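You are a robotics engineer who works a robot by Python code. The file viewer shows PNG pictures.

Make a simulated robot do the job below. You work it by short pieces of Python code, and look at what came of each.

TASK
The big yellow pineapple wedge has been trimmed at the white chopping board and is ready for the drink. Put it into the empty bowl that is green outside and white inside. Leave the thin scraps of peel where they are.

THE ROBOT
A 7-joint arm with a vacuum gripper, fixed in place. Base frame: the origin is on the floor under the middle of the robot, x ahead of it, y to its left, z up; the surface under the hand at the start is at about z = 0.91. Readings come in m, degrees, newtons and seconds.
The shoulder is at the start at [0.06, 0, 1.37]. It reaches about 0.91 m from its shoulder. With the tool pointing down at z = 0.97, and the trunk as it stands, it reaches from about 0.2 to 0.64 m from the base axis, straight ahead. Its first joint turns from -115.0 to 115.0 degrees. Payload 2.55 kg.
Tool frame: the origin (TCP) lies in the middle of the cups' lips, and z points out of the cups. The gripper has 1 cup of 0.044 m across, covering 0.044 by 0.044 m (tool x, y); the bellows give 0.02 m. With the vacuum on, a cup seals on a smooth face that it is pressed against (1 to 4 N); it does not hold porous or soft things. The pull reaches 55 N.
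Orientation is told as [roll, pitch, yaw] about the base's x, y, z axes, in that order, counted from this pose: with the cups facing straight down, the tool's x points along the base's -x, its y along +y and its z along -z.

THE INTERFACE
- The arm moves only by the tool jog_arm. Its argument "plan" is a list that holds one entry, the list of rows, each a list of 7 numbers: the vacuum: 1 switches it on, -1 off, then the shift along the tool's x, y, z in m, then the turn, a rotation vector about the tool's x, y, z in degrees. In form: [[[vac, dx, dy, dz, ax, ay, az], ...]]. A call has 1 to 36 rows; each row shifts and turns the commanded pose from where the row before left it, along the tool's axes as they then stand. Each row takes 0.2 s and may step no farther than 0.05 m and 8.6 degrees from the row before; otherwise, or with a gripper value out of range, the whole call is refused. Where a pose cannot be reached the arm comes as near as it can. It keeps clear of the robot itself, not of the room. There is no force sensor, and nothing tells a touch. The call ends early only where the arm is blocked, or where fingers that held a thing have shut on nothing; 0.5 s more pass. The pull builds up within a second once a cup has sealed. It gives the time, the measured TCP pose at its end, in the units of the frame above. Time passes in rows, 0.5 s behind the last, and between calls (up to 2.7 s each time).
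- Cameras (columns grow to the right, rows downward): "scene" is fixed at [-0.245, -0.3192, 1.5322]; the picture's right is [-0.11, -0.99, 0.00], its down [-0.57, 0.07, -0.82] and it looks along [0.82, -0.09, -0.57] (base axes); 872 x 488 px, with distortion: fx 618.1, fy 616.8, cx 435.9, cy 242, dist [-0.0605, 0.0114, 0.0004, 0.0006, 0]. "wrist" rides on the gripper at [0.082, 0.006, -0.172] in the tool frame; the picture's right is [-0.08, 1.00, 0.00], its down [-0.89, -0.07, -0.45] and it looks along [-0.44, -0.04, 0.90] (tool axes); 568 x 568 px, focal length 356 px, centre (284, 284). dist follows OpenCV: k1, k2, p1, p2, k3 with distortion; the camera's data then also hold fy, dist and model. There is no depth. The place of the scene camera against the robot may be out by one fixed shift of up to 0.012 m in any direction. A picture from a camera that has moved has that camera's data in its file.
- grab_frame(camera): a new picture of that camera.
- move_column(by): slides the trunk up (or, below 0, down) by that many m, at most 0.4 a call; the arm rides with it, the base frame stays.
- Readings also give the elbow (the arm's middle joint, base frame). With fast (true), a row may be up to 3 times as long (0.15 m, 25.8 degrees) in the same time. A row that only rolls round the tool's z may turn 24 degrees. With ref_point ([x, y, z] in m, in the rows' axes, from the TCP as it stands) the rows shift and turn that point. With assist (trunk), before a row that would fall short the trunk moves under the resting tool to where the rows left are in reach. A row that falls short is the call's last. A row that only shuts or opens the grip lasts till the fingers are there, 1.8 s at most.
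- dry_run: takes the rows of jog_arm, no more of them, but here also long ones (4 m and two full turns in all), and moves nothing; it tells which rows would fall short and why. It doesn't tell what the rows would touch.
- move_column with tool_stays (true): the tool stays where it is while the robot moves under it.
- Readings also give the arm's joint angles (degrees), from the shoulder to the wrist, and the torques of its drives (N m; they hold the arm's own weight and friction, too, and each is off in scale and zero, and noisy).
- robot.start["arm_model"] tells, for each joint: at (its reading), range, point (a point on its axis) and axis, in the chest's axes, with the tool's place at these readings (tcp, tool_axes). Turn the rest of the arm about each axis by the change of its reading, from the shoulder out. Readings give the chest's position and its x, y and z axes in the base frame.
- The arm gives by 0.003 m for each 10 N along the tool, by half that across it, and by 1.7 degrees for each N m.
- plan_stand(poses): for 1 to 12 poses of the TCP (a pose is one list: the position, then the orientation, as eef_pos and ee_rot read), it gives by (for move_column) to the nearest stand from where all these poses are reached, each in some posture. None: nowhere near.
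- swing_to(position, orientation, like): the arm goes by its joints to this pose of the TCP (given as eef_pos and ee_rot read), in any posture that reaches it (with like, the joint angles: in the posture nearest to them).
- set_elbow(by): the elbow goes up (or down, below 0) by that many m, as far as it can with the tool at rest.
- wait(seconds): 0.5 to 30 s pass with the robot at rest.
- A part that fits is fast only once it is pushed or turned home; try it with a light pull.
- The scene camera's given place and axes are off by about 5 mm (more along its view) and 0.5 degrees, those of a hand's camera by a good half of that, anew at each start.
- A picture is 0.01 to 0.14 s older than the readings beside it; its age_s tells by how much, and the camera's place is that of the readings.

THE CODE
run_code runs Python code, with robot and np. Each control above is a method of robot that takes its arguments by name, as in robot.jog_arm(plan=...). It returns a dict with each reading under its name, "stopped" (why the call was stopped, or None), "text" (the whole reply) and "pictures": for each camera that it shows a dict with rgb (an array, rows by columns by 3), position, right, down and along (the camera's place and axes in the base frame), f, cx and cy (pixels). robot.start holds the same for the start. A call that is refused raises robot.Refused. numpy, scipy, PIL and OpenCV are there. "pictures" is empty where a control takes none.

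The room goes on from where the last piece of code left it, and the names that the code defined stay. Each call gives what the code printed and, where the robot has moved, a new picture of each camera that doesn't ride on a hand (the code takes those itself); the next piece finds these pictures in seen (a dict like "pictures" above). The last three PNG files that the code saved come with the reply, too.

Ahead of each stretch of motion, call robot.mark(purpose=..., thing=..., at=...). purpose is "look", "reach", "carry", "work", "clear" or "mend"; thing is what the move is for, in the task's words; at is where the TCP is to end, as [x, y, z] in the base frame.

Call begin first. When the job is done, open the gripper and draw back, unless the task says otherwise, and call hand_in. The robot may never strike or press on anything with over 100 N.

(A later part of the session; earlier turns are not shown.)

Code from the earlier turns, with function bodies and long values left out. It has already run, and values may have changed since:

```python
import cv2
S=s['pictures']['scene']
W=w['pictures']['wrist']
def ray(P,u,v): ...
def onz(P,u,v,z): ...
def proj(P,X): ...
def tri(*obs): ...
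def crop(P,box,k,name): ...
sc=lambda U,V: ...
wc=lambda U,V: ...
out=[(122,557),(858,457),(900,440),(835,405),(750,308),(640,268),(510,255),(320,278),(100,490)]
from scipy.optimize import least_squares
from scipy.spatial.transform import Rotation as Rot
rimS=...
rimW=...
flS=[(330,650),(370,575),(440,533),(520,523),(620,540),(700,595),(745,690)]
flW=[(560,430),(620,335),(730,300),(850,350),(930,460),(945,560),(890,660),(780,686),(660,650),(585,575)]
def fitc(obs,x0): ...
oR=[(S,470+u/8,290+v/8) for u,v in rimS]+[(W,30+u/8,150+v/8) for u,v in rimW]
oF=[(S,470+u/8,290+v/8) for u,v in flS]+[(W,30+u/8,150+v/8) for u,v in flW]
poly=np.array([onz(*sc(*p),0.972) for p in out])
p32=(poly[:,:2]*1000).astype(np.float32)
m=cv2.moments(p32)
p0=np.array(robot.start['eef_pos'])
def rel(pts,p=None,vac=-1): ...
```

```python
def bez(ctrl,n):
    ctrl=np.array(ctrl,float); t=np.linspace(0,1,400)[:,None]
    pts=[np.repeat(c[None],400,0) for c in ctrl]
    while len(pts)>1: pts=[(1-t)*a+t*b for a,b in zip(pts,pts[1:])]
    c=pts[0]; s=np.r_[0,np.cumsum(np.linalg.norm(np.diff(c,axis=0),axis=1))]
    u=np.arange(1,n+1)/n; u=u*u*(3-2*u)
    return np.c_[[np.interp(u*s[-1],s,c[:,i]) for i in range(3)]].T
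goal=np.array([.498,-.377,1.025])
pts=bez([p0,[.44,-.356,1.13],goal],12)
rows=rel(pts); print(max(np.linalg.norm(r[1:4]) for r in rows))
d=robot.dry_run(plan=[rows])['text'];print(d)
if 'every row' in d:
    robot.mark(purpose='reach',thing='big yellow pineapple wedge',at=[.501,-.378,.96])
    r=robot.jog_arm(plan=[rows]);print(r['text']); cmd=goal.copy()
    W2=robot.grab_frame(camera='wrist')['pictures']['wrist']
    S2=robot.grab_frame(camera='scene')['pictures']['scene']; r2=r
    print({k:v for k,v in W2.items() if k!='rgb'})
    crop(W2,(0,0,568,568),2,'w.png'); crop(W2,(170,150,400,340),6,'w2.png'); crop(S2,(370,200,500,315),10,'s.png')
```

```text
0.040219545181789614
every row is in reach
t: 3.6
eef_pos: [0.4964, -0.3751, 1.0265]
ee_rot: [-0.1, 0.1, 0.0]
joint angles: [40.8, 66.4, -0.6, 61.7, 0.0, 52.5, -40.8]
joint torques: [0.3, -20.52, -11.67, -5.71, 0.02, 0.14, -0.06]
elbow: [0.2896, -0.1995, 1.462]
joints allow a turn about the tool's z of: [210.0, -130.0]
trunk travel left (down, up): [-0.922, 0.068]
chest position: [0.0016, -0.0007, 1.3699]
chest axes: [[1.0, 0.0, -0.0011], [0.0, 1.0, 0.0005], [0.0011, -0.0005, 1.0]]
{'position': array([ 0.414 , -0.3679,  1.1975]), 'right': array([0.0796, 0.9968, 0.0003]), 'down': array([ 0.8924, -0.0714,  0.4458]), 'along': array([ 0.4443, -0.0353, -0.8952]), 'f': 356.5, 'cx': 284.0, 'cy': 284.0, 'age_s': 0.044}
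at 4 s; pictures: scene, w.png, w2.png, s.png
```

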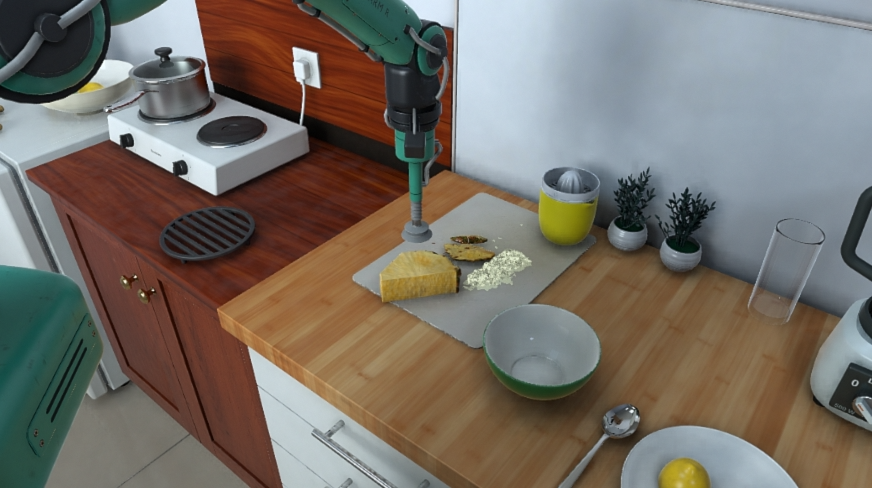

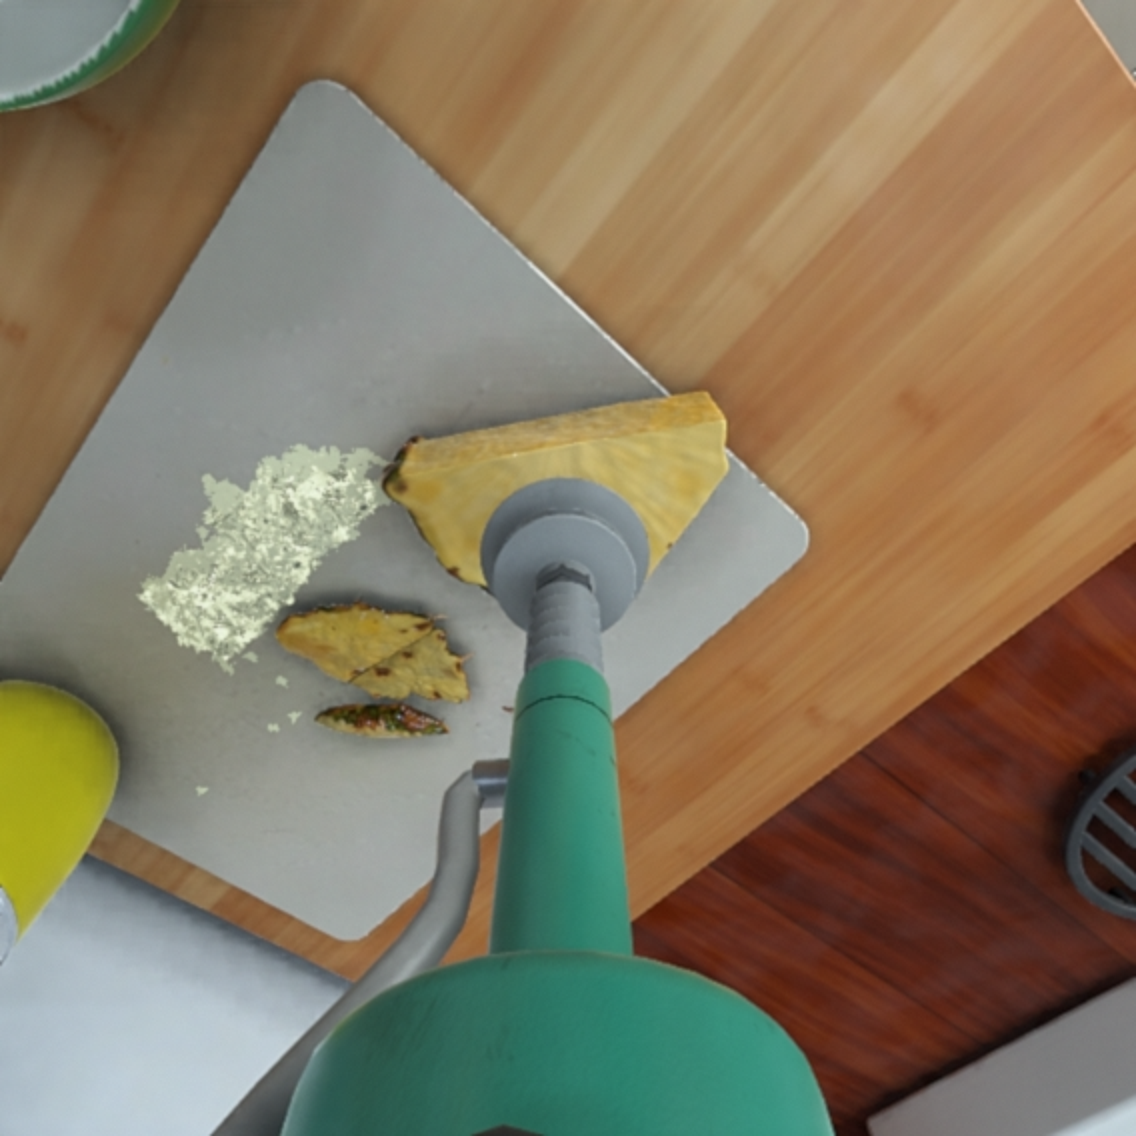

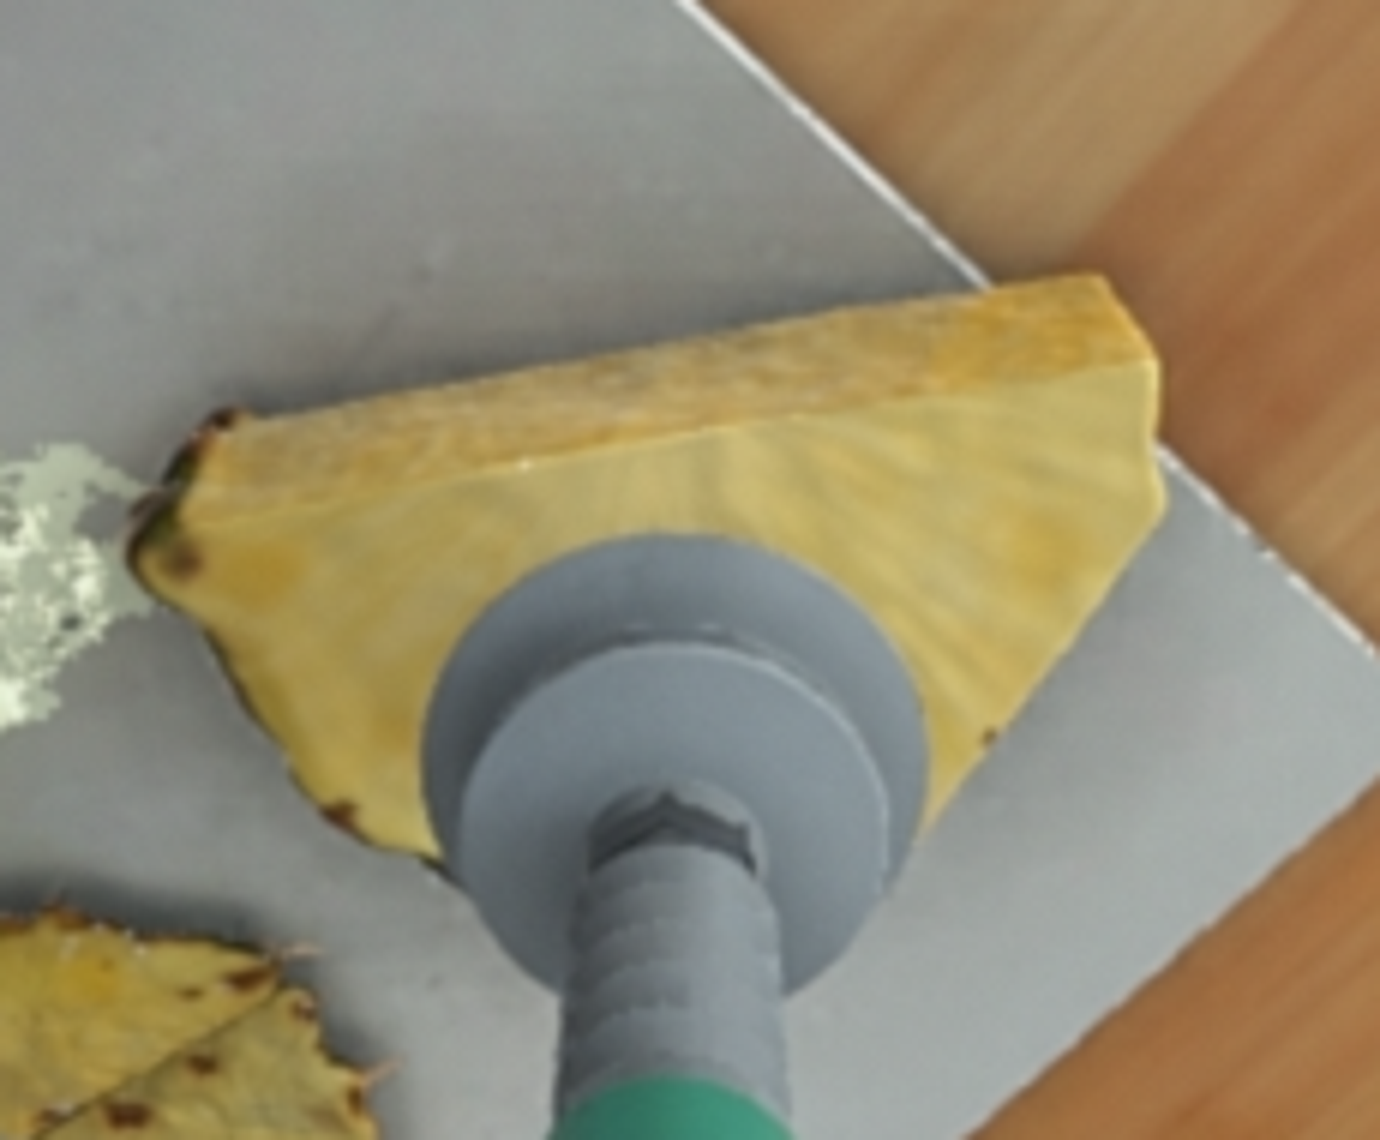

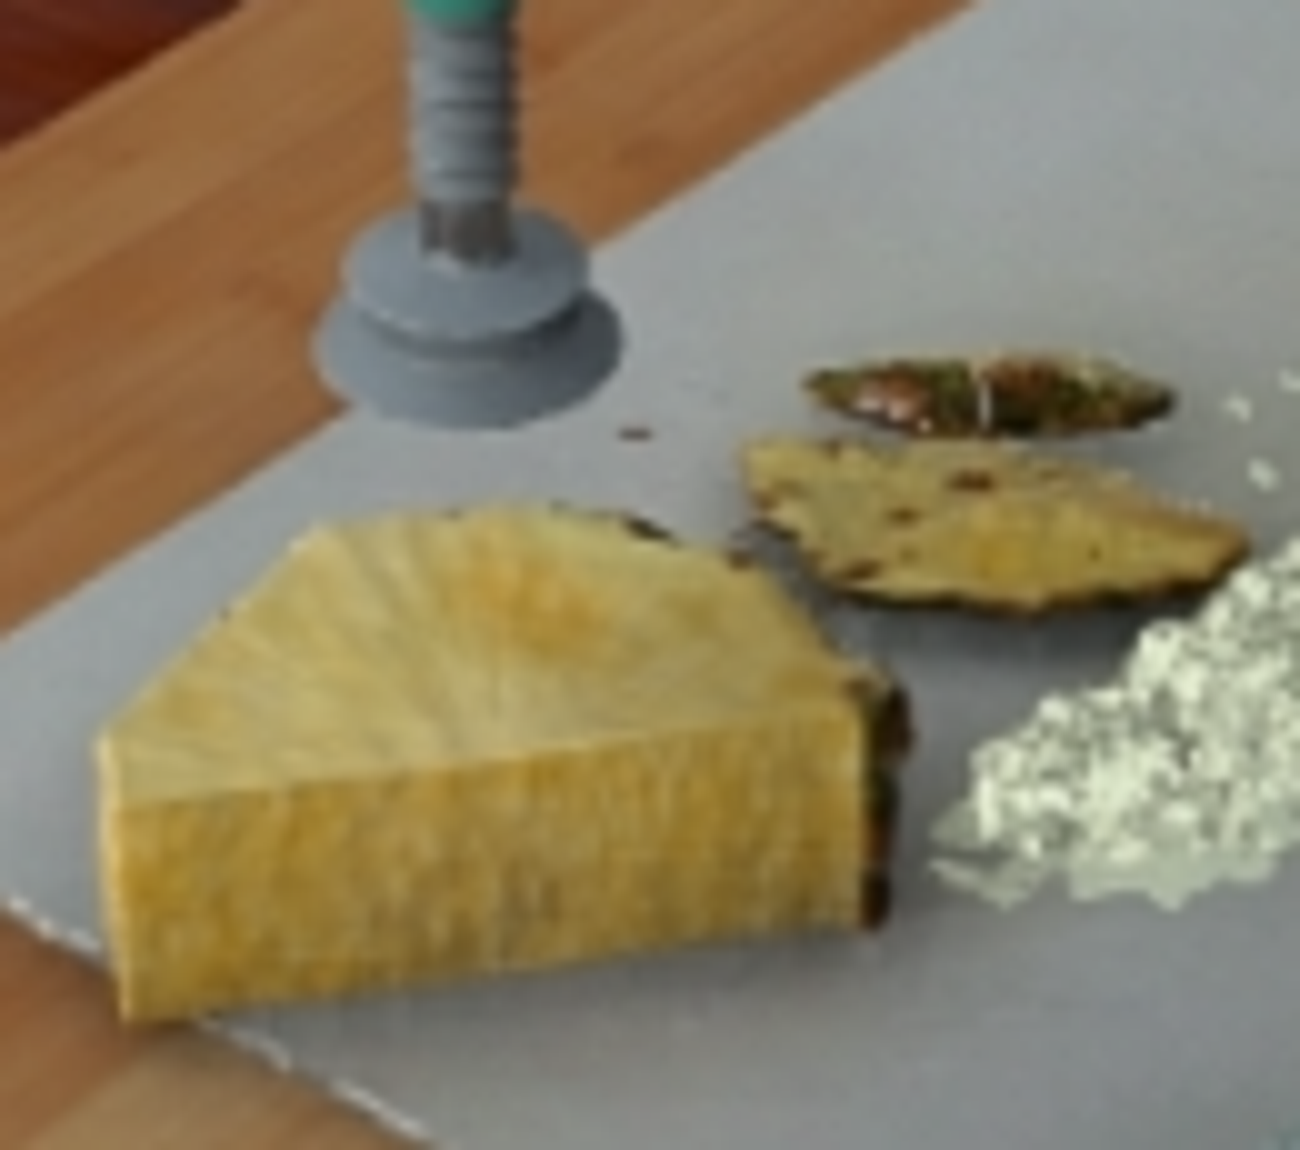

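```python
def adj(P,t,rv):
    Q=dict(P);R=Rot.from_rotvec(rv).as_matrix()
    Q['position']=P['position']+t
    for k in('right','down','along'):Q[k]=R@P[k]
    return Q
s_=lambda U,V:('S',370+U/10,225+V/10)
w_=lambda U,V:('W',160+U/10,295+V/10)
w2_=lambda U,V:('W2',170+U/6,150+V/6)
w2f=lambda U,V:('W2',U/2,V/2)
T={'topR':[s_(858,457),w_(420,400),w2_(185,525)],
'botR':[s_(862,678),w_(463,252),w2_(242,415)],
'topL':[s_(122,557),w2_(1155,358)],
'botL':[s_(128,772),w2_(1102,276)],
'topL2':[s_(100,490),w2_(1166,505)],
'spot':[s_(740,312),w_(541,605),w2_(340,813)],
'spotR':[s_(857,437),w_(415,428),w2_(182,562)],
'spotL':[s_(225,362),w2_(990,738)],
'spot3':[s_(452,262),w_(830,682)],
'peel':[s_(970,230),w_(365,798),w2_(126,1113)],
'peel2':[s_(903,265),w_(433,756),w2_(201,1063)],
'crumb':[s_(634,183),w_(704,886),w2f(509,709)],
'c2':[s_(1262,223),w_(95,816),w2f(282,681)],
'c3':[s_(1238,155),w_(123,904),w2f(294,717)],
'c4':[('S',330+766/4,170+219/4),('W',293/2,811/2),w2f(202,791)],
'corner':[('S',218,309),('W',432,307)],
'bc':[('S',330+585/4,170+712/4),('W',371/2,499/2),w2f(324,80)],
}
cams={'S':S,'W':W,'W2':W2}
known=[('S',p0+[0,0,.0005],(305+476/12,140+556/12)),('S',np.array(r2['eef_pos'])+[0,0,.0005],(370+46.8,200+34.7)),
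       ('W',p0,(230+474/9,225+465/9)),('W2',np.array(r2['eef_pos']),(170+676/6,150+762/6))]
names=list(T)
def BA():
    X0=np.array([tri(*[(cams[c],u,v) for c,u,v in T[n]])[0] for n in names])
    ws=[c for c in cams if c!='S']; nc=12+6*len(ws)
    def mk(p):
        C={'S':adj(S,p[0:3],p[3:6])}
        for i,c in enumerate(ws): C[c]=adj(cams[c],p[6:9]+p[12+6*i:15+6*i],p[9:12]+p[15+6*i:18+6*i])
        return C
    sig=np.r_[[.008]*3,[.008]*3,[.003]*3,[.005]*3,([.001]*3+[.0015]*3)*len(ws)]
    def f(p):
        C=mk(p);X=p[nc:].reshape(-1,3);e=[p[:nc]/sig]
        for n,x in zip(names,X):
            for c,u,v in T[n]: e.append((proj(C[c],x)[0]-[u,v])/(1.2 if n in('corner','bc') else .5))
        for c,x,uv in known: e.append((proj(C[c],x)[0]-uv)/(1 if c=='S' else 2))
        return np.concatenate(e)
    R=least_squares(f,np.r_[np.zeros(nc),X0.ravel()],x_scale=.01)
    print(R.x[:nc],R.cost)
    return mk(R.x),dict(zip(names,R.x[nc:].reshape(-1,3)))
C,X=BA()
for n in X:print(n,X[n])
zt=np.mean([X[n][2] for n in('topR','topL','topL2','spot','spotR','spotL')])
poly=np.array([onz(C['S'],*s_(*p)[1:],zt) for p in out]);print(poly)
p32=(poly[:,:2]*1000).astype(np.float32)
m=cv2.moments(p32);print(m['m10']/m['m00'],m['m01']/m['m00'],cv2.minEnclosingCircle(p32))
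sub=lambda o:[(C['S'] if P is S else C['W'],u,v) for P,u,v in o]
print(fitc(sub(oR),[.3,-.5,1,.08]),fitc(sub(oF),[.3,-.5,.93,.03]))
```

```text
[-0.0013  0.0003 -0.0071  0.0033 -0.0046 -0.0006  0.0016  0.0003 -0.0012
 -0.0005 -0.0037  0.0037  0.0004  0.0005  0.0003  0.0002 -0.0007  0.0005
 -0.0002 -0.0005 -0.0004 -0.0003  0.0003 -0.0002] 5.7085471886188675
topR [ 0.4938 -0.4326  0.9577]
botR [ 0.493  -0.4338  0.9155]
topL [ 0.4824 -0.3202  0.9582]
botL [ 0.4828 -0.3189  0.9163]
topL2 [ 0.5003 -0.3182  0.9572]
spot [ 0.5319 -0.4198  0.9592]
spotR [ 0.4979 -0.4335  0.9587]
spotL [ 0.5278 -0.3392  0.9592]
spot3 [ 0.5508 -0.3763  0.9591]
peel [ 0.5967 -0.4673  0.9257]
peel2 [ 0.5893 -0.4546  0.9246]
crumb [ 0.6285 -0.4133  0.9178]
c2 [ 0.6047 -0.5191  0.9169]
c3 [ 0.6268 -0.5193  0.9159]
c4 [ 0.6704 -0.5786  0.9163]
corner [ 0.4958 -0.0696  0.9161]
bc [ 0.3709 -0.4453  0.9129]
[[ 0.482  -0.3207  0.9584]
 [ 0.4933 -0.4327  0.9584]
 [ 0.4968 -0.4396  0.9584]
 [ 0.5068 -0.431   0.9584]
 [ 0.5337 -0.4213  0.9584]
 [ 0.5465 -0.4054  0.9584]
 [ 0.5525 -0.3853  0.9584]
 [ 0.5499 -0.3549  0.9584]
 [ 0.4988 -0.3181  0.9584]]
514.8417089194878 -376.7573102352834 ((497.76007080078125, -378.8547058105469), 60.771034240722656)
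(array([ 0.3066, -0.5169,  0.9773,  0.0743]), np.float64(0.000799232596989639)) (array([ 0.3069, -0.5161,  0.9204,  0.0338]), np.float64(0.0006952925198727648))
at 4 s; pictures: none, as the robot has not moved
```

```python
cur=np.array(r2['eef_pos'])
for g in ([.515,-.377,.951],[.517,-.377,.951],[.519,-.378,.951],[.519,-.378,.945]):
    print(g,cv2.pointPolygonTest(p32,(g[0]*1000,g[1]*1000),True))
    pts=list(bez([cur,[g[0],g[1],1.0],[g[0],g[1],.99],g],8))
    print(robot.dry_run(plan=[rel(pts,cur)])['text'])
    pts+=list(bez([g,[g[0],g[1],1.05],[.46,-.41,1.06],[.325,-.516,1.05]],14))
    print(robot.dry_run(plan=[rel(pts,cur)])['text'])
```

```text
[0.515, -0.377, 0.951] 27.212864016246197
every row is in reach
every row is in reach
[0.517, -0.377, 0.951] 29.20274325936807
every row is in reach
every row is in reach
[0.519, -0.378, 0.951] 31.092147881574117
every row is in reach
every row is in reach
[0.519, -0.378, 0.945] 31.092147881574117
every row is in reach
every row is in reach
at 4 s; pictures: scene
```

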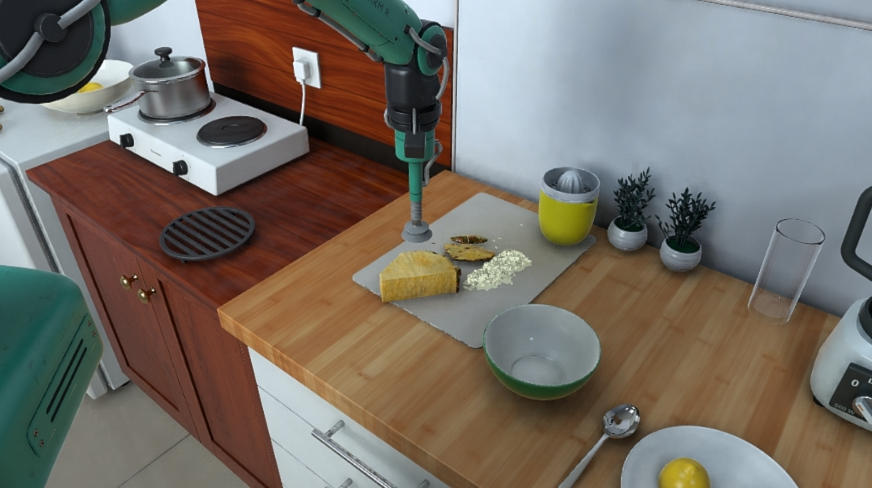

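```python
g=np.array([.517,-.377,.950])
pts=list(bez([cur,[g[0],g[1],1.0],[g[0],g[1],.99],g],8))
rows=rel(pts,cur)
for q in rows[-2:]: q[0]=1
rows+=[[1,0,0,0,0,0,0]]*2
robot.mark(purpose='reach',thing='big yellow pineapple wedge',at=g.tolist())
r3=robot.jog_arm(plan=[rows]);print(r3['text'])
W3=robot.grab_frame(camera='wrist')['pictures']['wrist']
S3=robot.grab_frame(camera='scene')['pictures']['scene']
crop(W3,(0,0,568,568),2,'w.png'); crop(S3,(370,200,500,315),10,'s.png')
```

```text
t: 5.8
eef_pos: [0.5163, -0.3775, 0.9552]
ee_rot: [-0.1, -0.2, 0.0]
joint angles: [39.7, 83.7, -3.1, 44.4, 0.1, 55.0, -39.8]
joint torques: [0.71, 16.95, 14.92, 11.32, -0.14, -0.6, 0.0]
elbow: [0.3069, -0.2028, 1.377]
joints allow a turn about the tool's z of: [210.0, -130.0]
trunk travel left (down, up): [-0.922, 0.068]
chest position: [-0.0037, 0.0042, 1.3701]
chest axes: [[1.0, 0.0, 0.003], [0.0, 1.0, -0.0027], [-0.003, 0.0027, 1.0]]
at 6 s; pictures: scene, w.png, s.png
```

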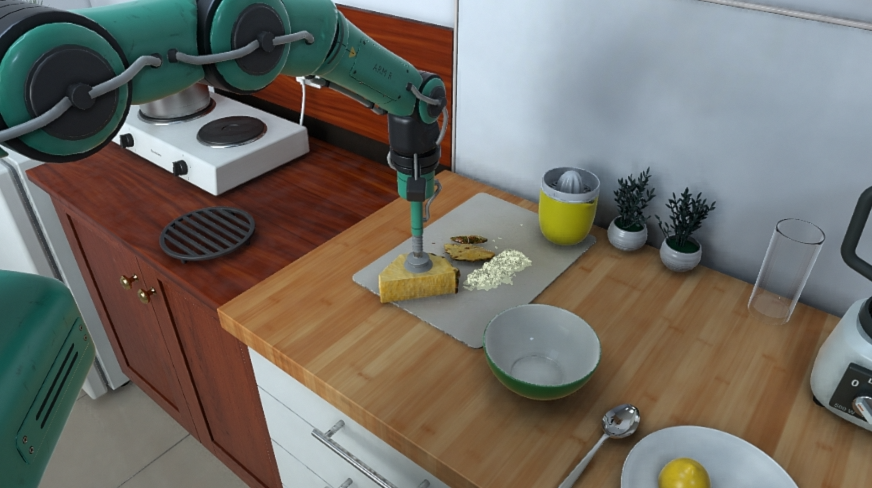

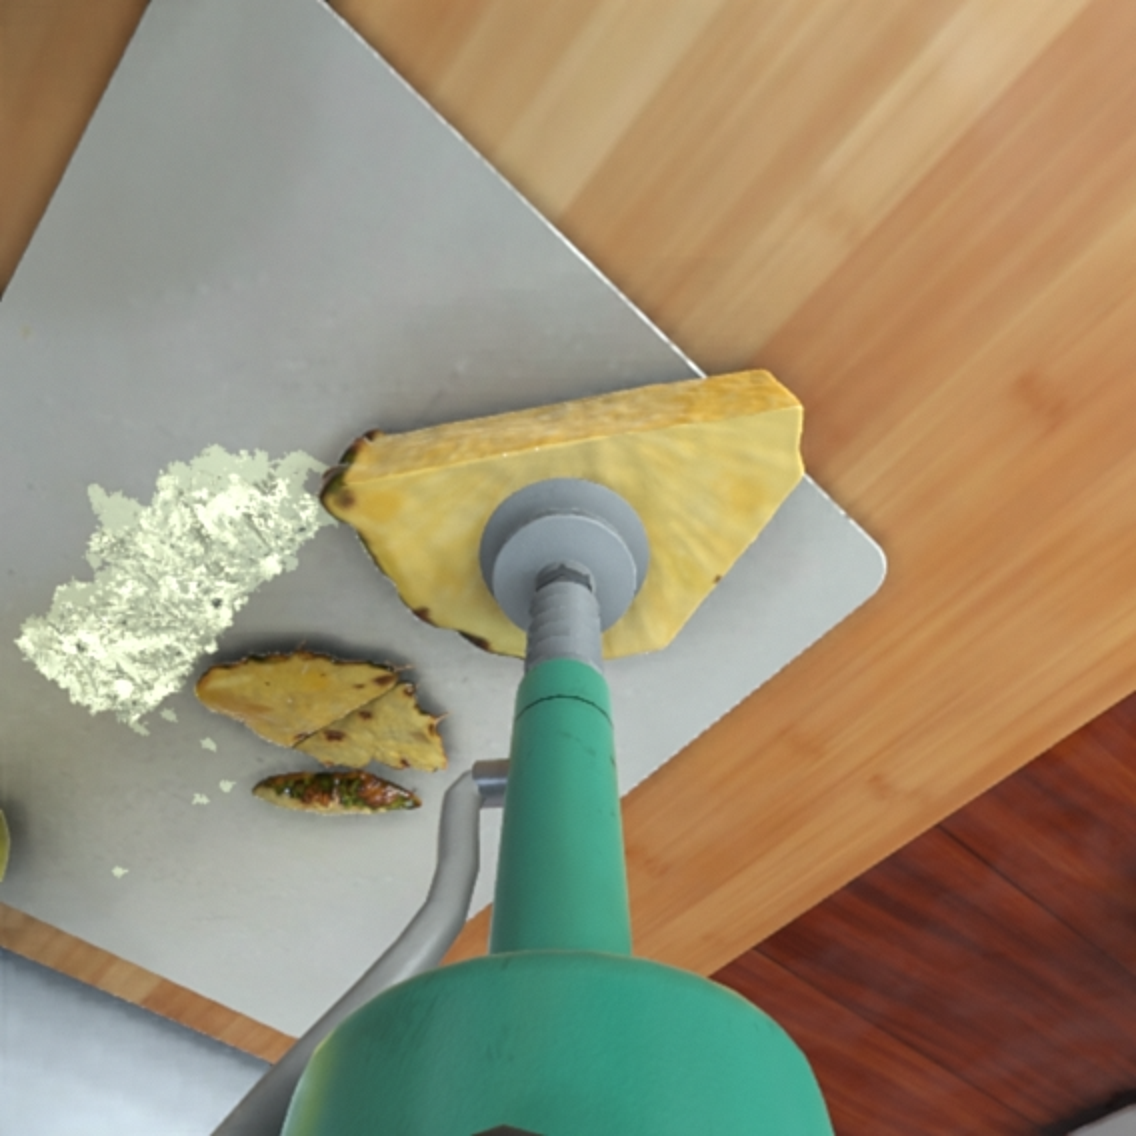

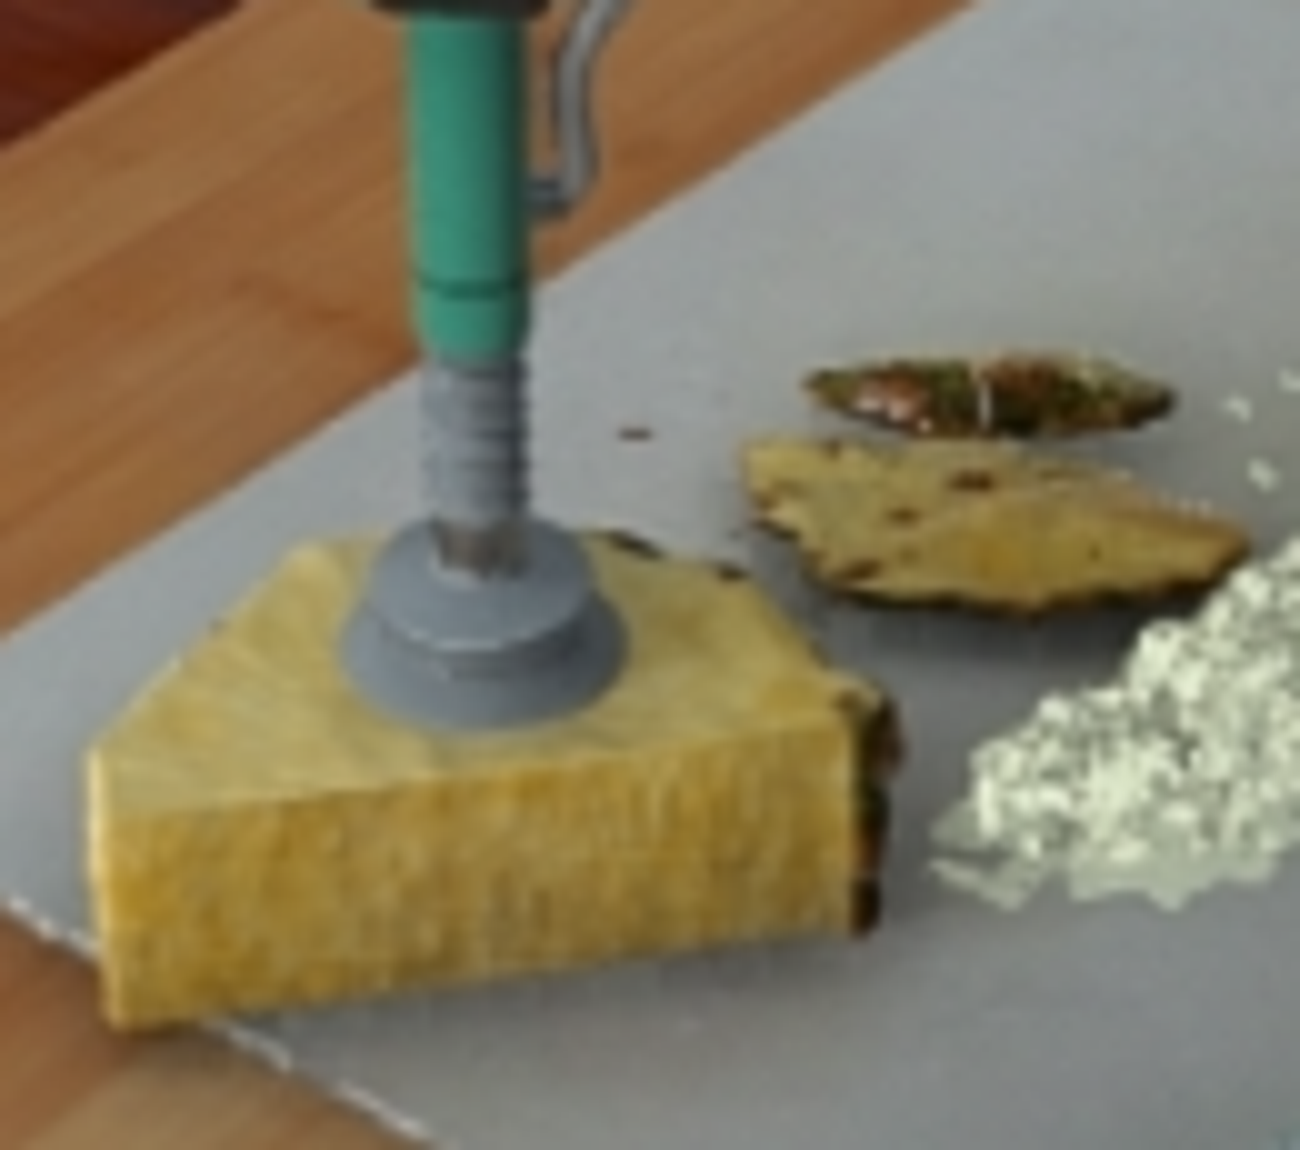

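```python
cur=np.array(r3['eef_pos'])
g2=np.array([.490,-.388,1.045])
pts=list(bez([cur,[cur[0],cur[1],1.02],g2],7))
rows=rel(pts,cur,1)
robot.mark(purpose='carry',thing='big yellow pineapple wedge',at=[.325,-.516,.99])
r4=robot.jog_arm(plan=[rows]);print(r4['text'])
W4=robot.grab_frame(camera='wrist')['pictures']['wrist']
S4=robot.grab_frame(camera='scene')['pictures']['scene']
crop(W4,(0,0,568,568),2,'w.png'); crop(S4,(370,185,500,300),10,'s.png')
```

```text
t: 7.8
eef_pos: [0.4882, -0.3878, 1.042]
ee_rot: [-0.2, 0.1, 0.0]
joint angles: [42.2, 66.5, -0.6, 59.0, -0.1, 55.2, -42.1]
joint torques: [0.25, 13.2, 12.97, 9.72, -0.06, 0.06, 0.01]
elbow: [0.2859, -0.2014, 1.4657]
joints allow a turn about the tool's z of: [210.0, -130.0]
trunk travel left (down, up): [-0.922, 0.068]
chest position: [-0.0029, 0.0026, 1.3697]
chest axes: [[1.0, 0.0, 0.0023], [0.0, 1.0, -0.0022], [-0.0023, 0.0022, 1.0]]
at 8 s; pictures: scene, w.png, s.png
```

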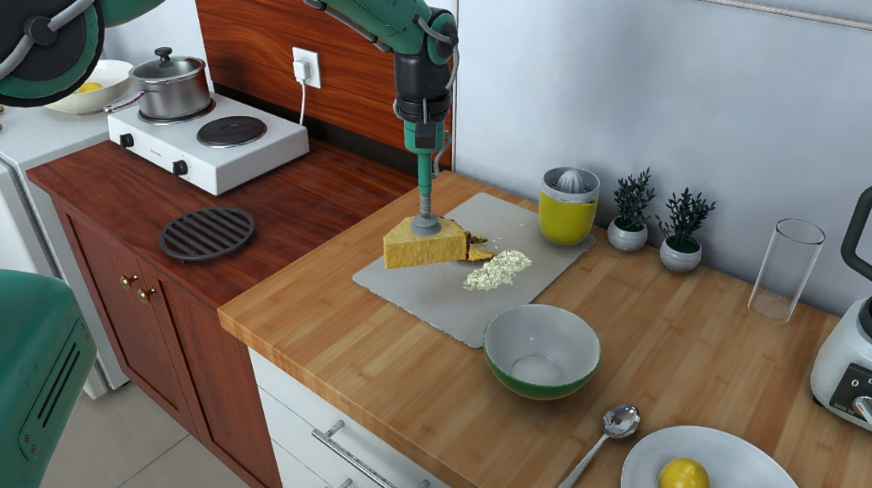

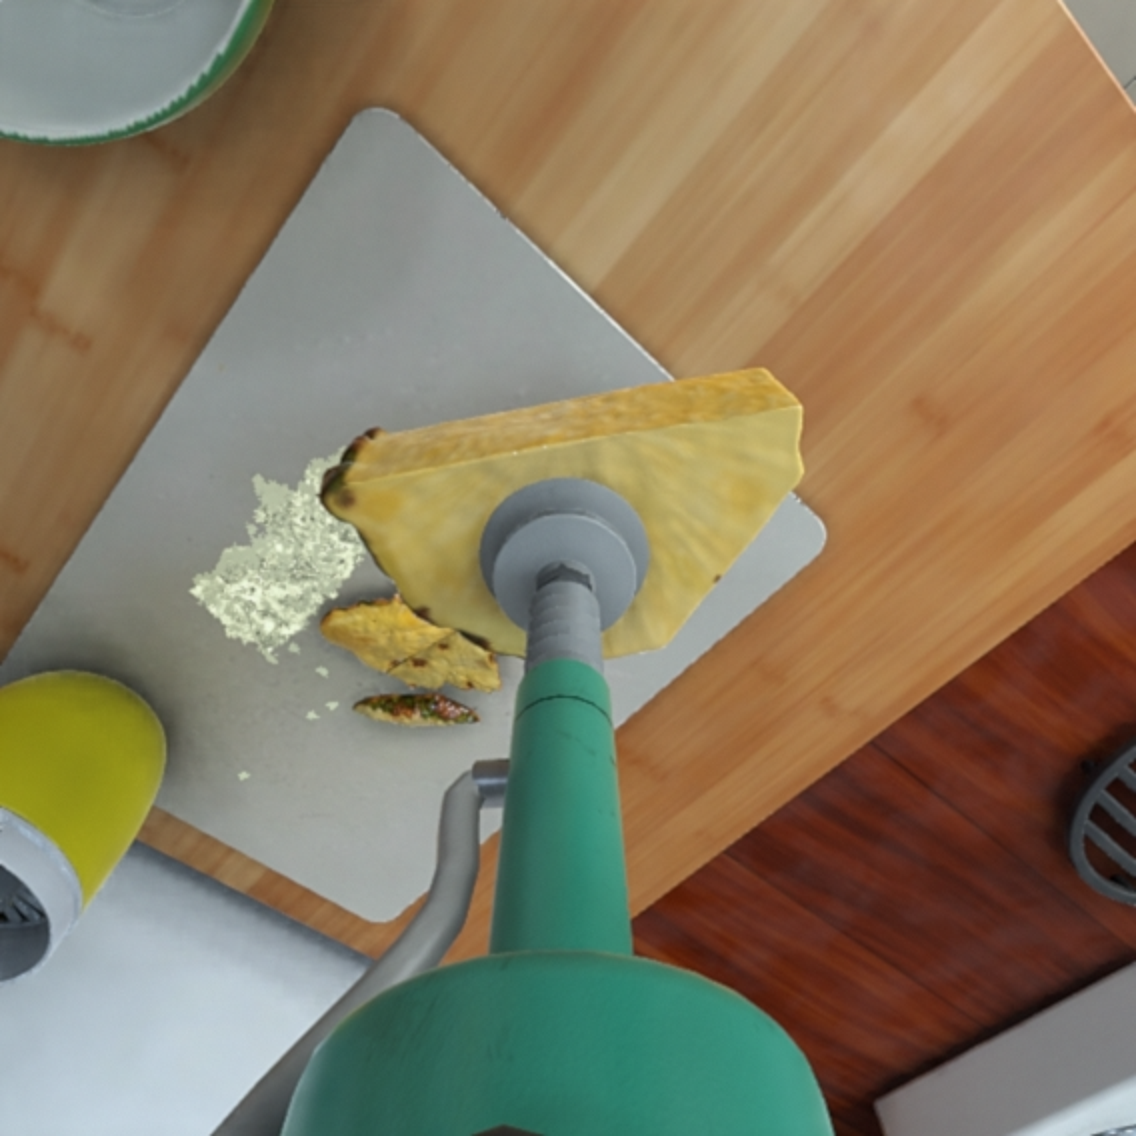

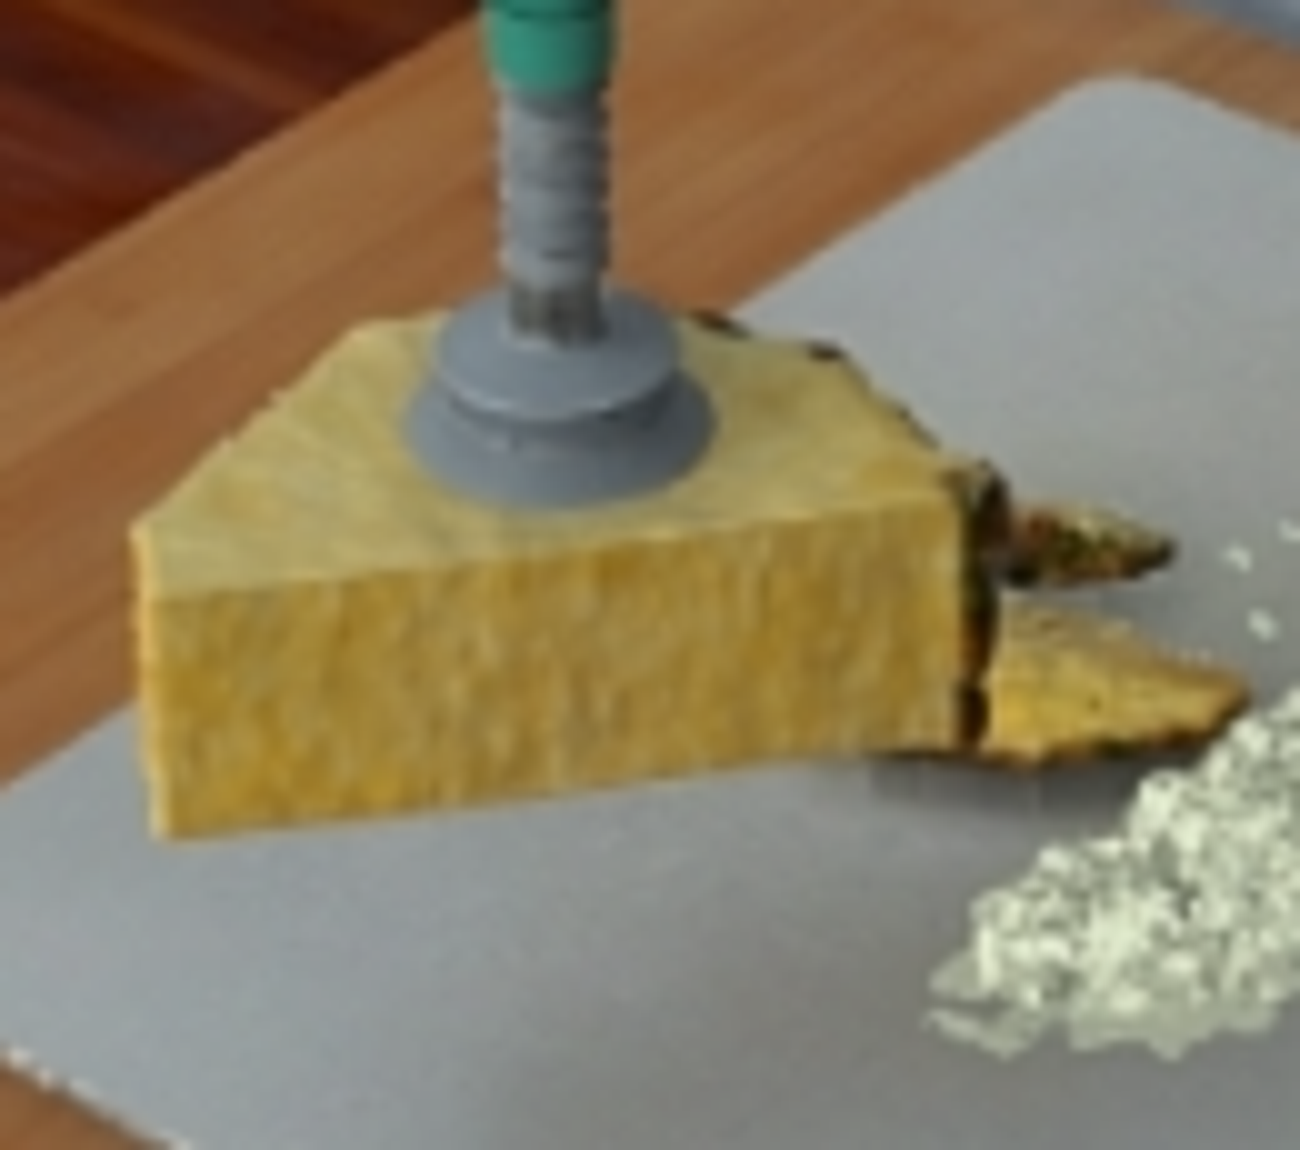

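```python
def fixW(P): return adj(P,np.array([.0016,.0003,-.0012]),np.array([-.0005,-.0037,.0037]))
cur=np.array(r4['eef_pos']); Q=fixW(W4); CS=C['S']
s4=lambda U,V:(CS,370+U/10,185+V/10)
for n,a,b in [('topL',(155,600),(801,405)),('botL',(165,838),(765,368)),('topR',(955,490),(347,483)),('botR',(955,745),(385,431)),('spot',(822,351),(422,613)),('topL2',(133,530),(804,472))]:
    x,e=tri(s4(*a),(Q,b[0]/2,b[1]/2));print(n,x-cur,e)
ow=[(801,405),(347,483),(326,480),(321,497),(335,516),(355,527),(420,620),(490,652),(560,660),(662,648),(804,472)]
pw=np.array([onz(Q,u/2,v/2,cur[2]) for u,v in ow])-cur;print(pw)
cc,rr=cv2.minEnclosingCircle((pw[:,:2]*1000).astype(np.float32));print(cc,rr)
# bowl outer profile from the scene silhouette
bc=np.array([.3067,-.5166])
sil=[(125,520),(160,610),(200,680),(260,755),(350,825),(450,865),(580,885),(700,872),(800,835),(900,765),(970,690)]
for z in np.arange(.975,.915,-.005):
    print(round(z,3),round(min(np.linalg.norm(onz(CS,470+u/8,290+v/8,z)[:2]-bc) for u,v in sil),4))
```

```text
topL [-0.0351  0.0594  0.0003] [3.6279406576976075e-05, 3.627940657699288e-05]
botL [-0.036   0.0603 -0.0397] [0.00022729986573432126, 0.00022729986573432066]
topR [-0.0244 -0.0529  0.0022] [0.00019100642082609513, 0.0001910064208261717]
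botR [-0.0253 -0.0536 -0.0415] [0.00041394542191261236, 0.0004139454219126449]
spot [ 0.0139 -0.0399  0.0024] [0.00034287260982246345, 0.0003428726098224595]
topL2 [-0.0181  0.0614  0.0006] [0.00022907785369996147, 0.00022907785369992762]
[[-0.0351  0.0594  0.    ]
 [-0.0237 -0.0535  0.    ]
 [-0.0249 -0.0586  0.    ]
 [-0.0205 -0.061   0.    ]
 [-0.015  -0.0586  0.    ]
 [-0.0116 -0.054   0.    ]
 [ 0.0175 -0.0419  0.    ]
 [ 0.0295 -0.0238  0.    ]
 [ 0.0337 -0.0041  0.    ]
 [ 0.0317  0.025   0.    ]
 [-0.018   0.0614  0.    ]]
(-19.658891677856445, 0.21794641017913818) 61.18208694458008
0.975 0.0759
0.97 0.0742
0.965 0.0722
0.96 0.0706
0.955 0.0692
0.95 0.0668
0.945 0.0646
0.94 0.0619
0.935 0.0588
0.93 0.0549
0.925 0.0506
0.92 0.0462
at 8 s; pictures: none, as the robot has not moved
```

```python
g3=np.array([.327,-.517,1.025])
pts=list(bez([cur,[.42,-.44,1.06],[.335,-.51,1.07],g3],12))
rows=rel(pts,cur,1)
d=robot.dry_run(plan=[rows])['text'];print(d,np.array(pts))
if 'every row' in d:
    robot.mark(purpose='carry',thing='big yellow pineapple wedge',at=[.327,-.517,.99])
    r5=robot.jog_arm(plan=[rows]);print(r5['text'])
    W5=robot.grab_frame(camera='wrist')['pictures']['wrist']
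    S5=robot.grab_frame(camera='scene')['pictures']['scene']
    crop(W5,(0,0,568,568),2,'w.png'); crop(S5,(470,270,615,410),8,'s.png')
```

```text
every row is in reach [[ 0.4848 -0.3904  1.0429]
 [ 0.4755 -0.3975  1.0452]
 [ 0.4615 -0.4085  1.0484]
 [ 0.4439 -0.4223  1.0518]
 [ 0.4239 -0.4381  1.0549]
 [ 0.4027 -0.4551  1.0568]
 [ 0.3815 -0.4722  1.057 ]
 [ 0.3616 -0.4884  1.0545]
 [ 0.3448 -0.5022  1.0486]
 [ 0.3331 -0.5119  1.039 ]
 [ 0.328  -0.5161  1.0291]
 [ 0.327  -0.517   1.025 ]]
t: 11.4
eef_pos: [0.3313, -0.5173, 1.0228]
ee_rot: [-0.2, 0.1, 0.0]
joint angles: [62.4, 70.2, -0.2, 54.5, -0.1, 55.5, -62.3]
joint torques: [0.32, 12.7, 13.24, 10.17, 0.02, -0.1, -0.02]
elbow: [0.2013, -0.2724, 1.442]
joints allow a turn about the tool's z of: [230.0, -110.0]
trunk travel left (down, up): [-0.922, 0.068]
chest position: [-0.0027, 0.0034, 1.3695]
chest axes: [[1.0, 0.0, 0.0017], [0.0, 1.0, -0.0024], [-0.0017, 0.0024, 1.0]]
at 11 s; pictures: scene, w.png, s.png
```

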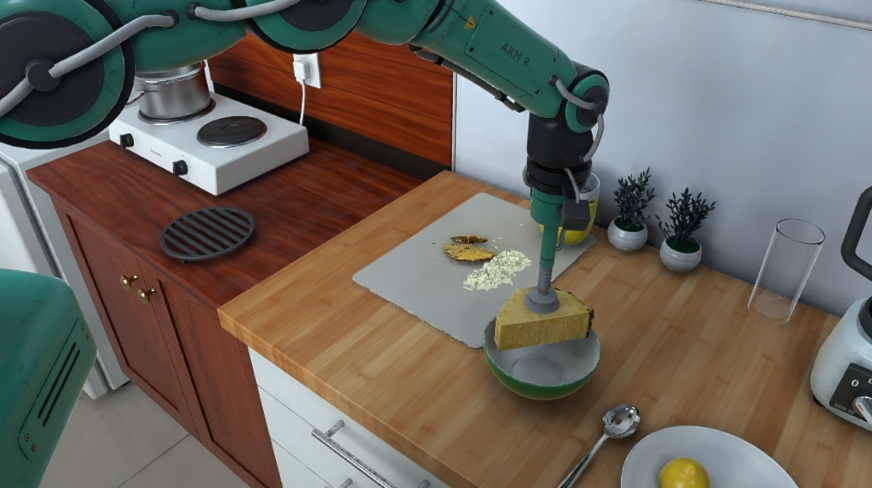

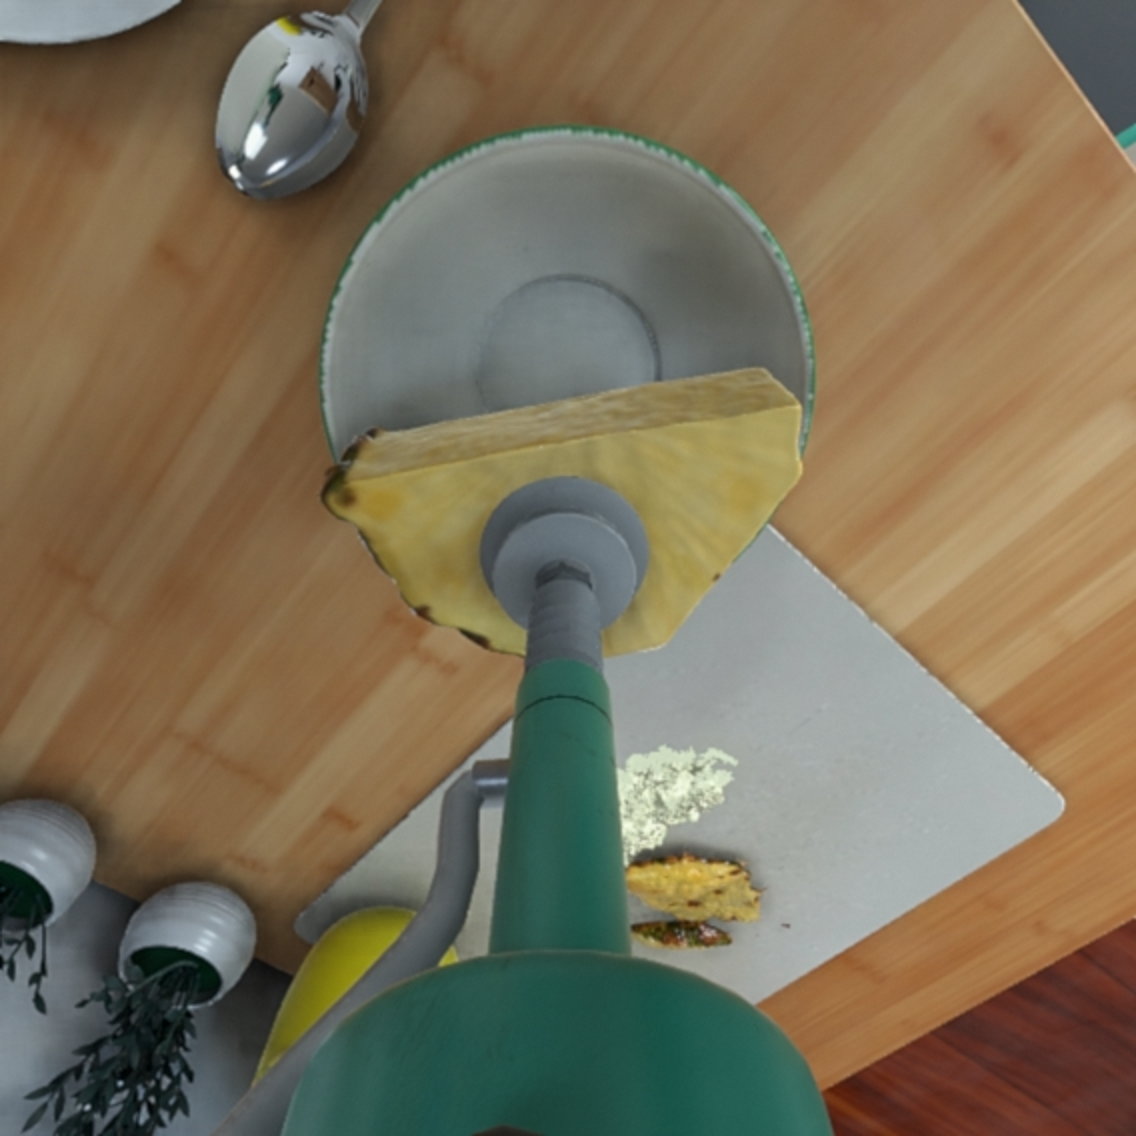

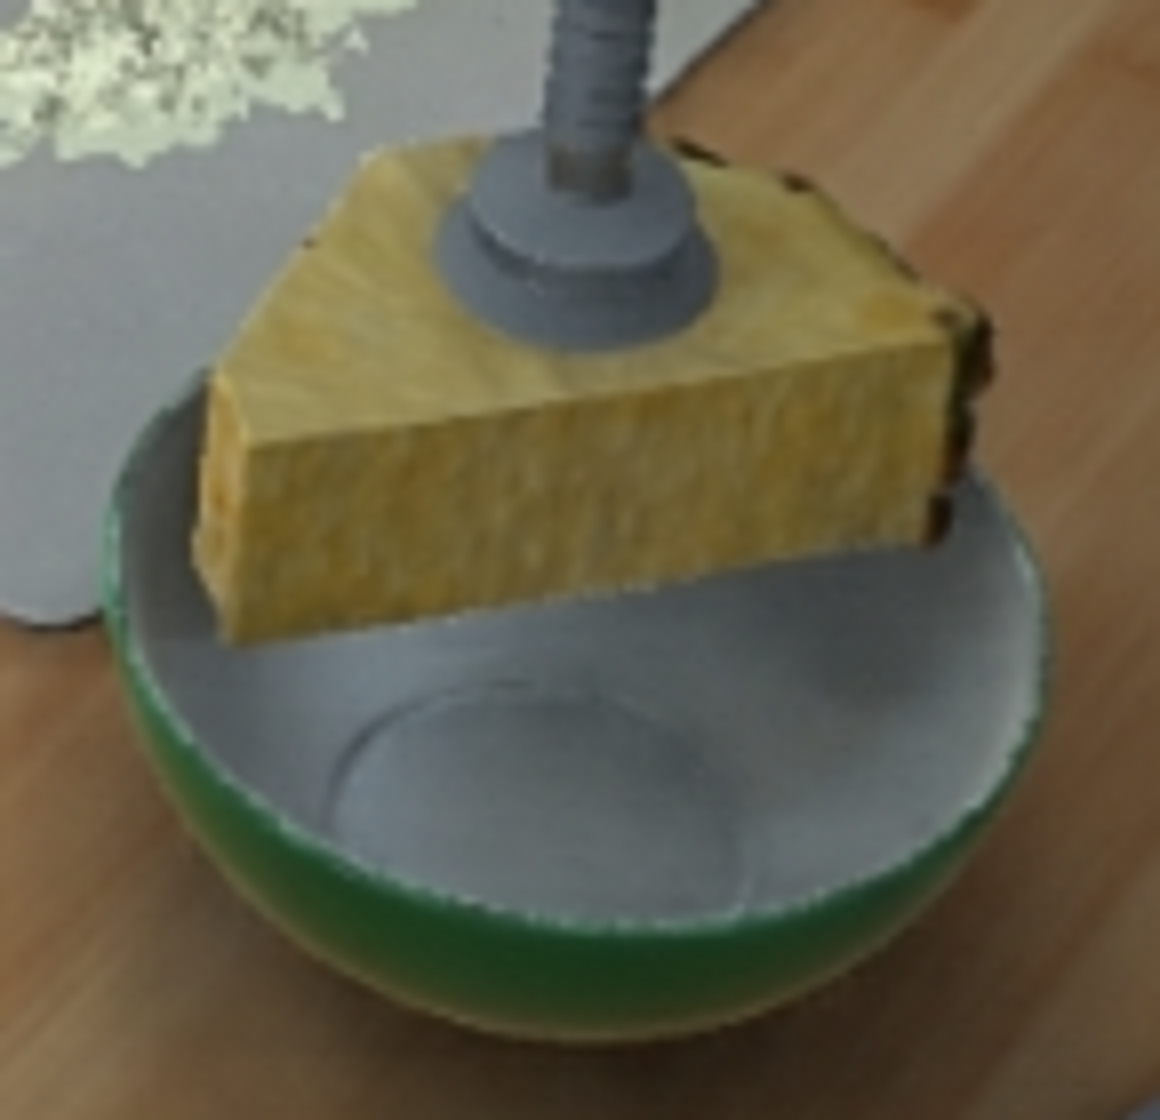

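```python
cur=np.array(r5['eef_pos']); Q=fixW(W5)
rim5=[(331,450),(320,370),(335,290),(380,213),(450,156),(520,130),(580,126),(660,146),(730,188),(785,255),(812,330),(815,390),(806,450),(750,548)]
fl5=[(478,370),(490,320),(525,286),(570,275),(620,293),(652,330),(661,370)]
o5=[(Q,u/2,v/2) for u,v in rim5]
print(fitc(o5+sub(oR),[.3,-.5,1,.08]),fitc([(Q,u/2,v/2) for u,v in fl5]+sub(oF),[.3,-.5,.93,.03]))
pp=np.array([onz(*o,.976)[:2] for o in o5])
print(least_squares(lambda p:np.linalg.norm(pp-p[:2],axis=1)-p[2],[.3,-.5,.07]).x)
s5=lambda U,V:(CS,470+U/8,270+V/8)
for n,a,b in [('topL',(247,445),(801,405)),('botL',(230,645),(765,368)),('topR',(950,338),(347,483)),('botR',(922,540),(385,431)),('spot',(797,182),(422,613))]:
    x,e=tri(s5(*a),(Q,b[0]/2,b[1]/2));print(n,x,x-cur,e,np.linalg.norm(x[:2]-bc))
```

```text
(array([ 0.305 , -0.5155,  0.9795,  0.0742]), np.float64(0.0010121751092269171)) (array([ 0.3052, -0.515 ,  0.9225,  0.034 ]), np.float64(0.0010397193294943556))
[ 0.3056 -0.5148  0.0757]
topL [ 0.2953 -0.4579  1.0223] [-0.036   0.0594 -0.0005] [0.00032645410887895246, 0.0003264541088789177] 0.05979530996008705
botL [ 0.2943 -0.457   0.982 ] [-0.037   0.0603 -0.0408] [0.0006663236326984357, 0.0006663236326984853] 0.06085446319409276
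topR [ 0.3076 -0.5716  1.0206] [-0.0237 -0.0543 -0.0022] [3.507344753251859e-05, 3.5073447532643574e-05] 0.05503100242210003
botR [ 0.3054 -0.5715  0.98  ] [-0.0259 -0.0542 -0.0428] [0.000638748439722738, 0.0006387484397226977] 0.05489326124166867
spot [ 0.3465 -0.5586  1.0216] [ 0.0152 -0.0413 -0.0012] [9.343068829399987e-05, 9.343068829383018e-05] 0.0579054666894838
at 11 s; pictures: none, as the robot has not moved
```

```python
g4=np.array([.3268,-.5155,.990])
pts=list(bez([cur,[g4[0],g4[1],1.012],[g4[0],g4[1],1.005],g4],6))
rows=rel(pts,cur,1)
robot.mark(purpose='carry',thing='big yellow pineapple wedge',at=g4.tolist())
r6=robot.jog_arm(plan=[rows]);print(r6['text'])
W6=robot.grab_frame(camera='wrist')['pictures']['wrist']
S6=robot.grab_frame(camera='scene')['pictures']['scene']
crop(W6,(0,0,568,568),2,'w.png'); crop(S6,(470,270,615,410),8,'s.png')
```

```text
t: 13.0
eef_pos: [0.3261, -0.516, 0.9902]
ee_rot: [-0.3, 0.1, -0.1]
joint angles: [62.7, 73.4, 0.7, 52.9, -0.2, 53.0, -62.5]
joint torques: [-0.33, 12.88, 12.99, 9.74, -0.08, -0.35, 0.04]
elbow: [0.2024, -0.2765, 1.4243]
joints allow a turn about the tool's z of: [230.0, -110.0]
trunk travel left (down, up): [-0.922, 0.068]
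chest position: [-0.0035, 0.004, 1.3704]
chest axes: [[1.0, 0.0, 0.002], [0.0, 1.0, -0.0028], [-0.002, 0.0028, 1.0]]
at 13 s; pictures: scene, w.png, s.png
```

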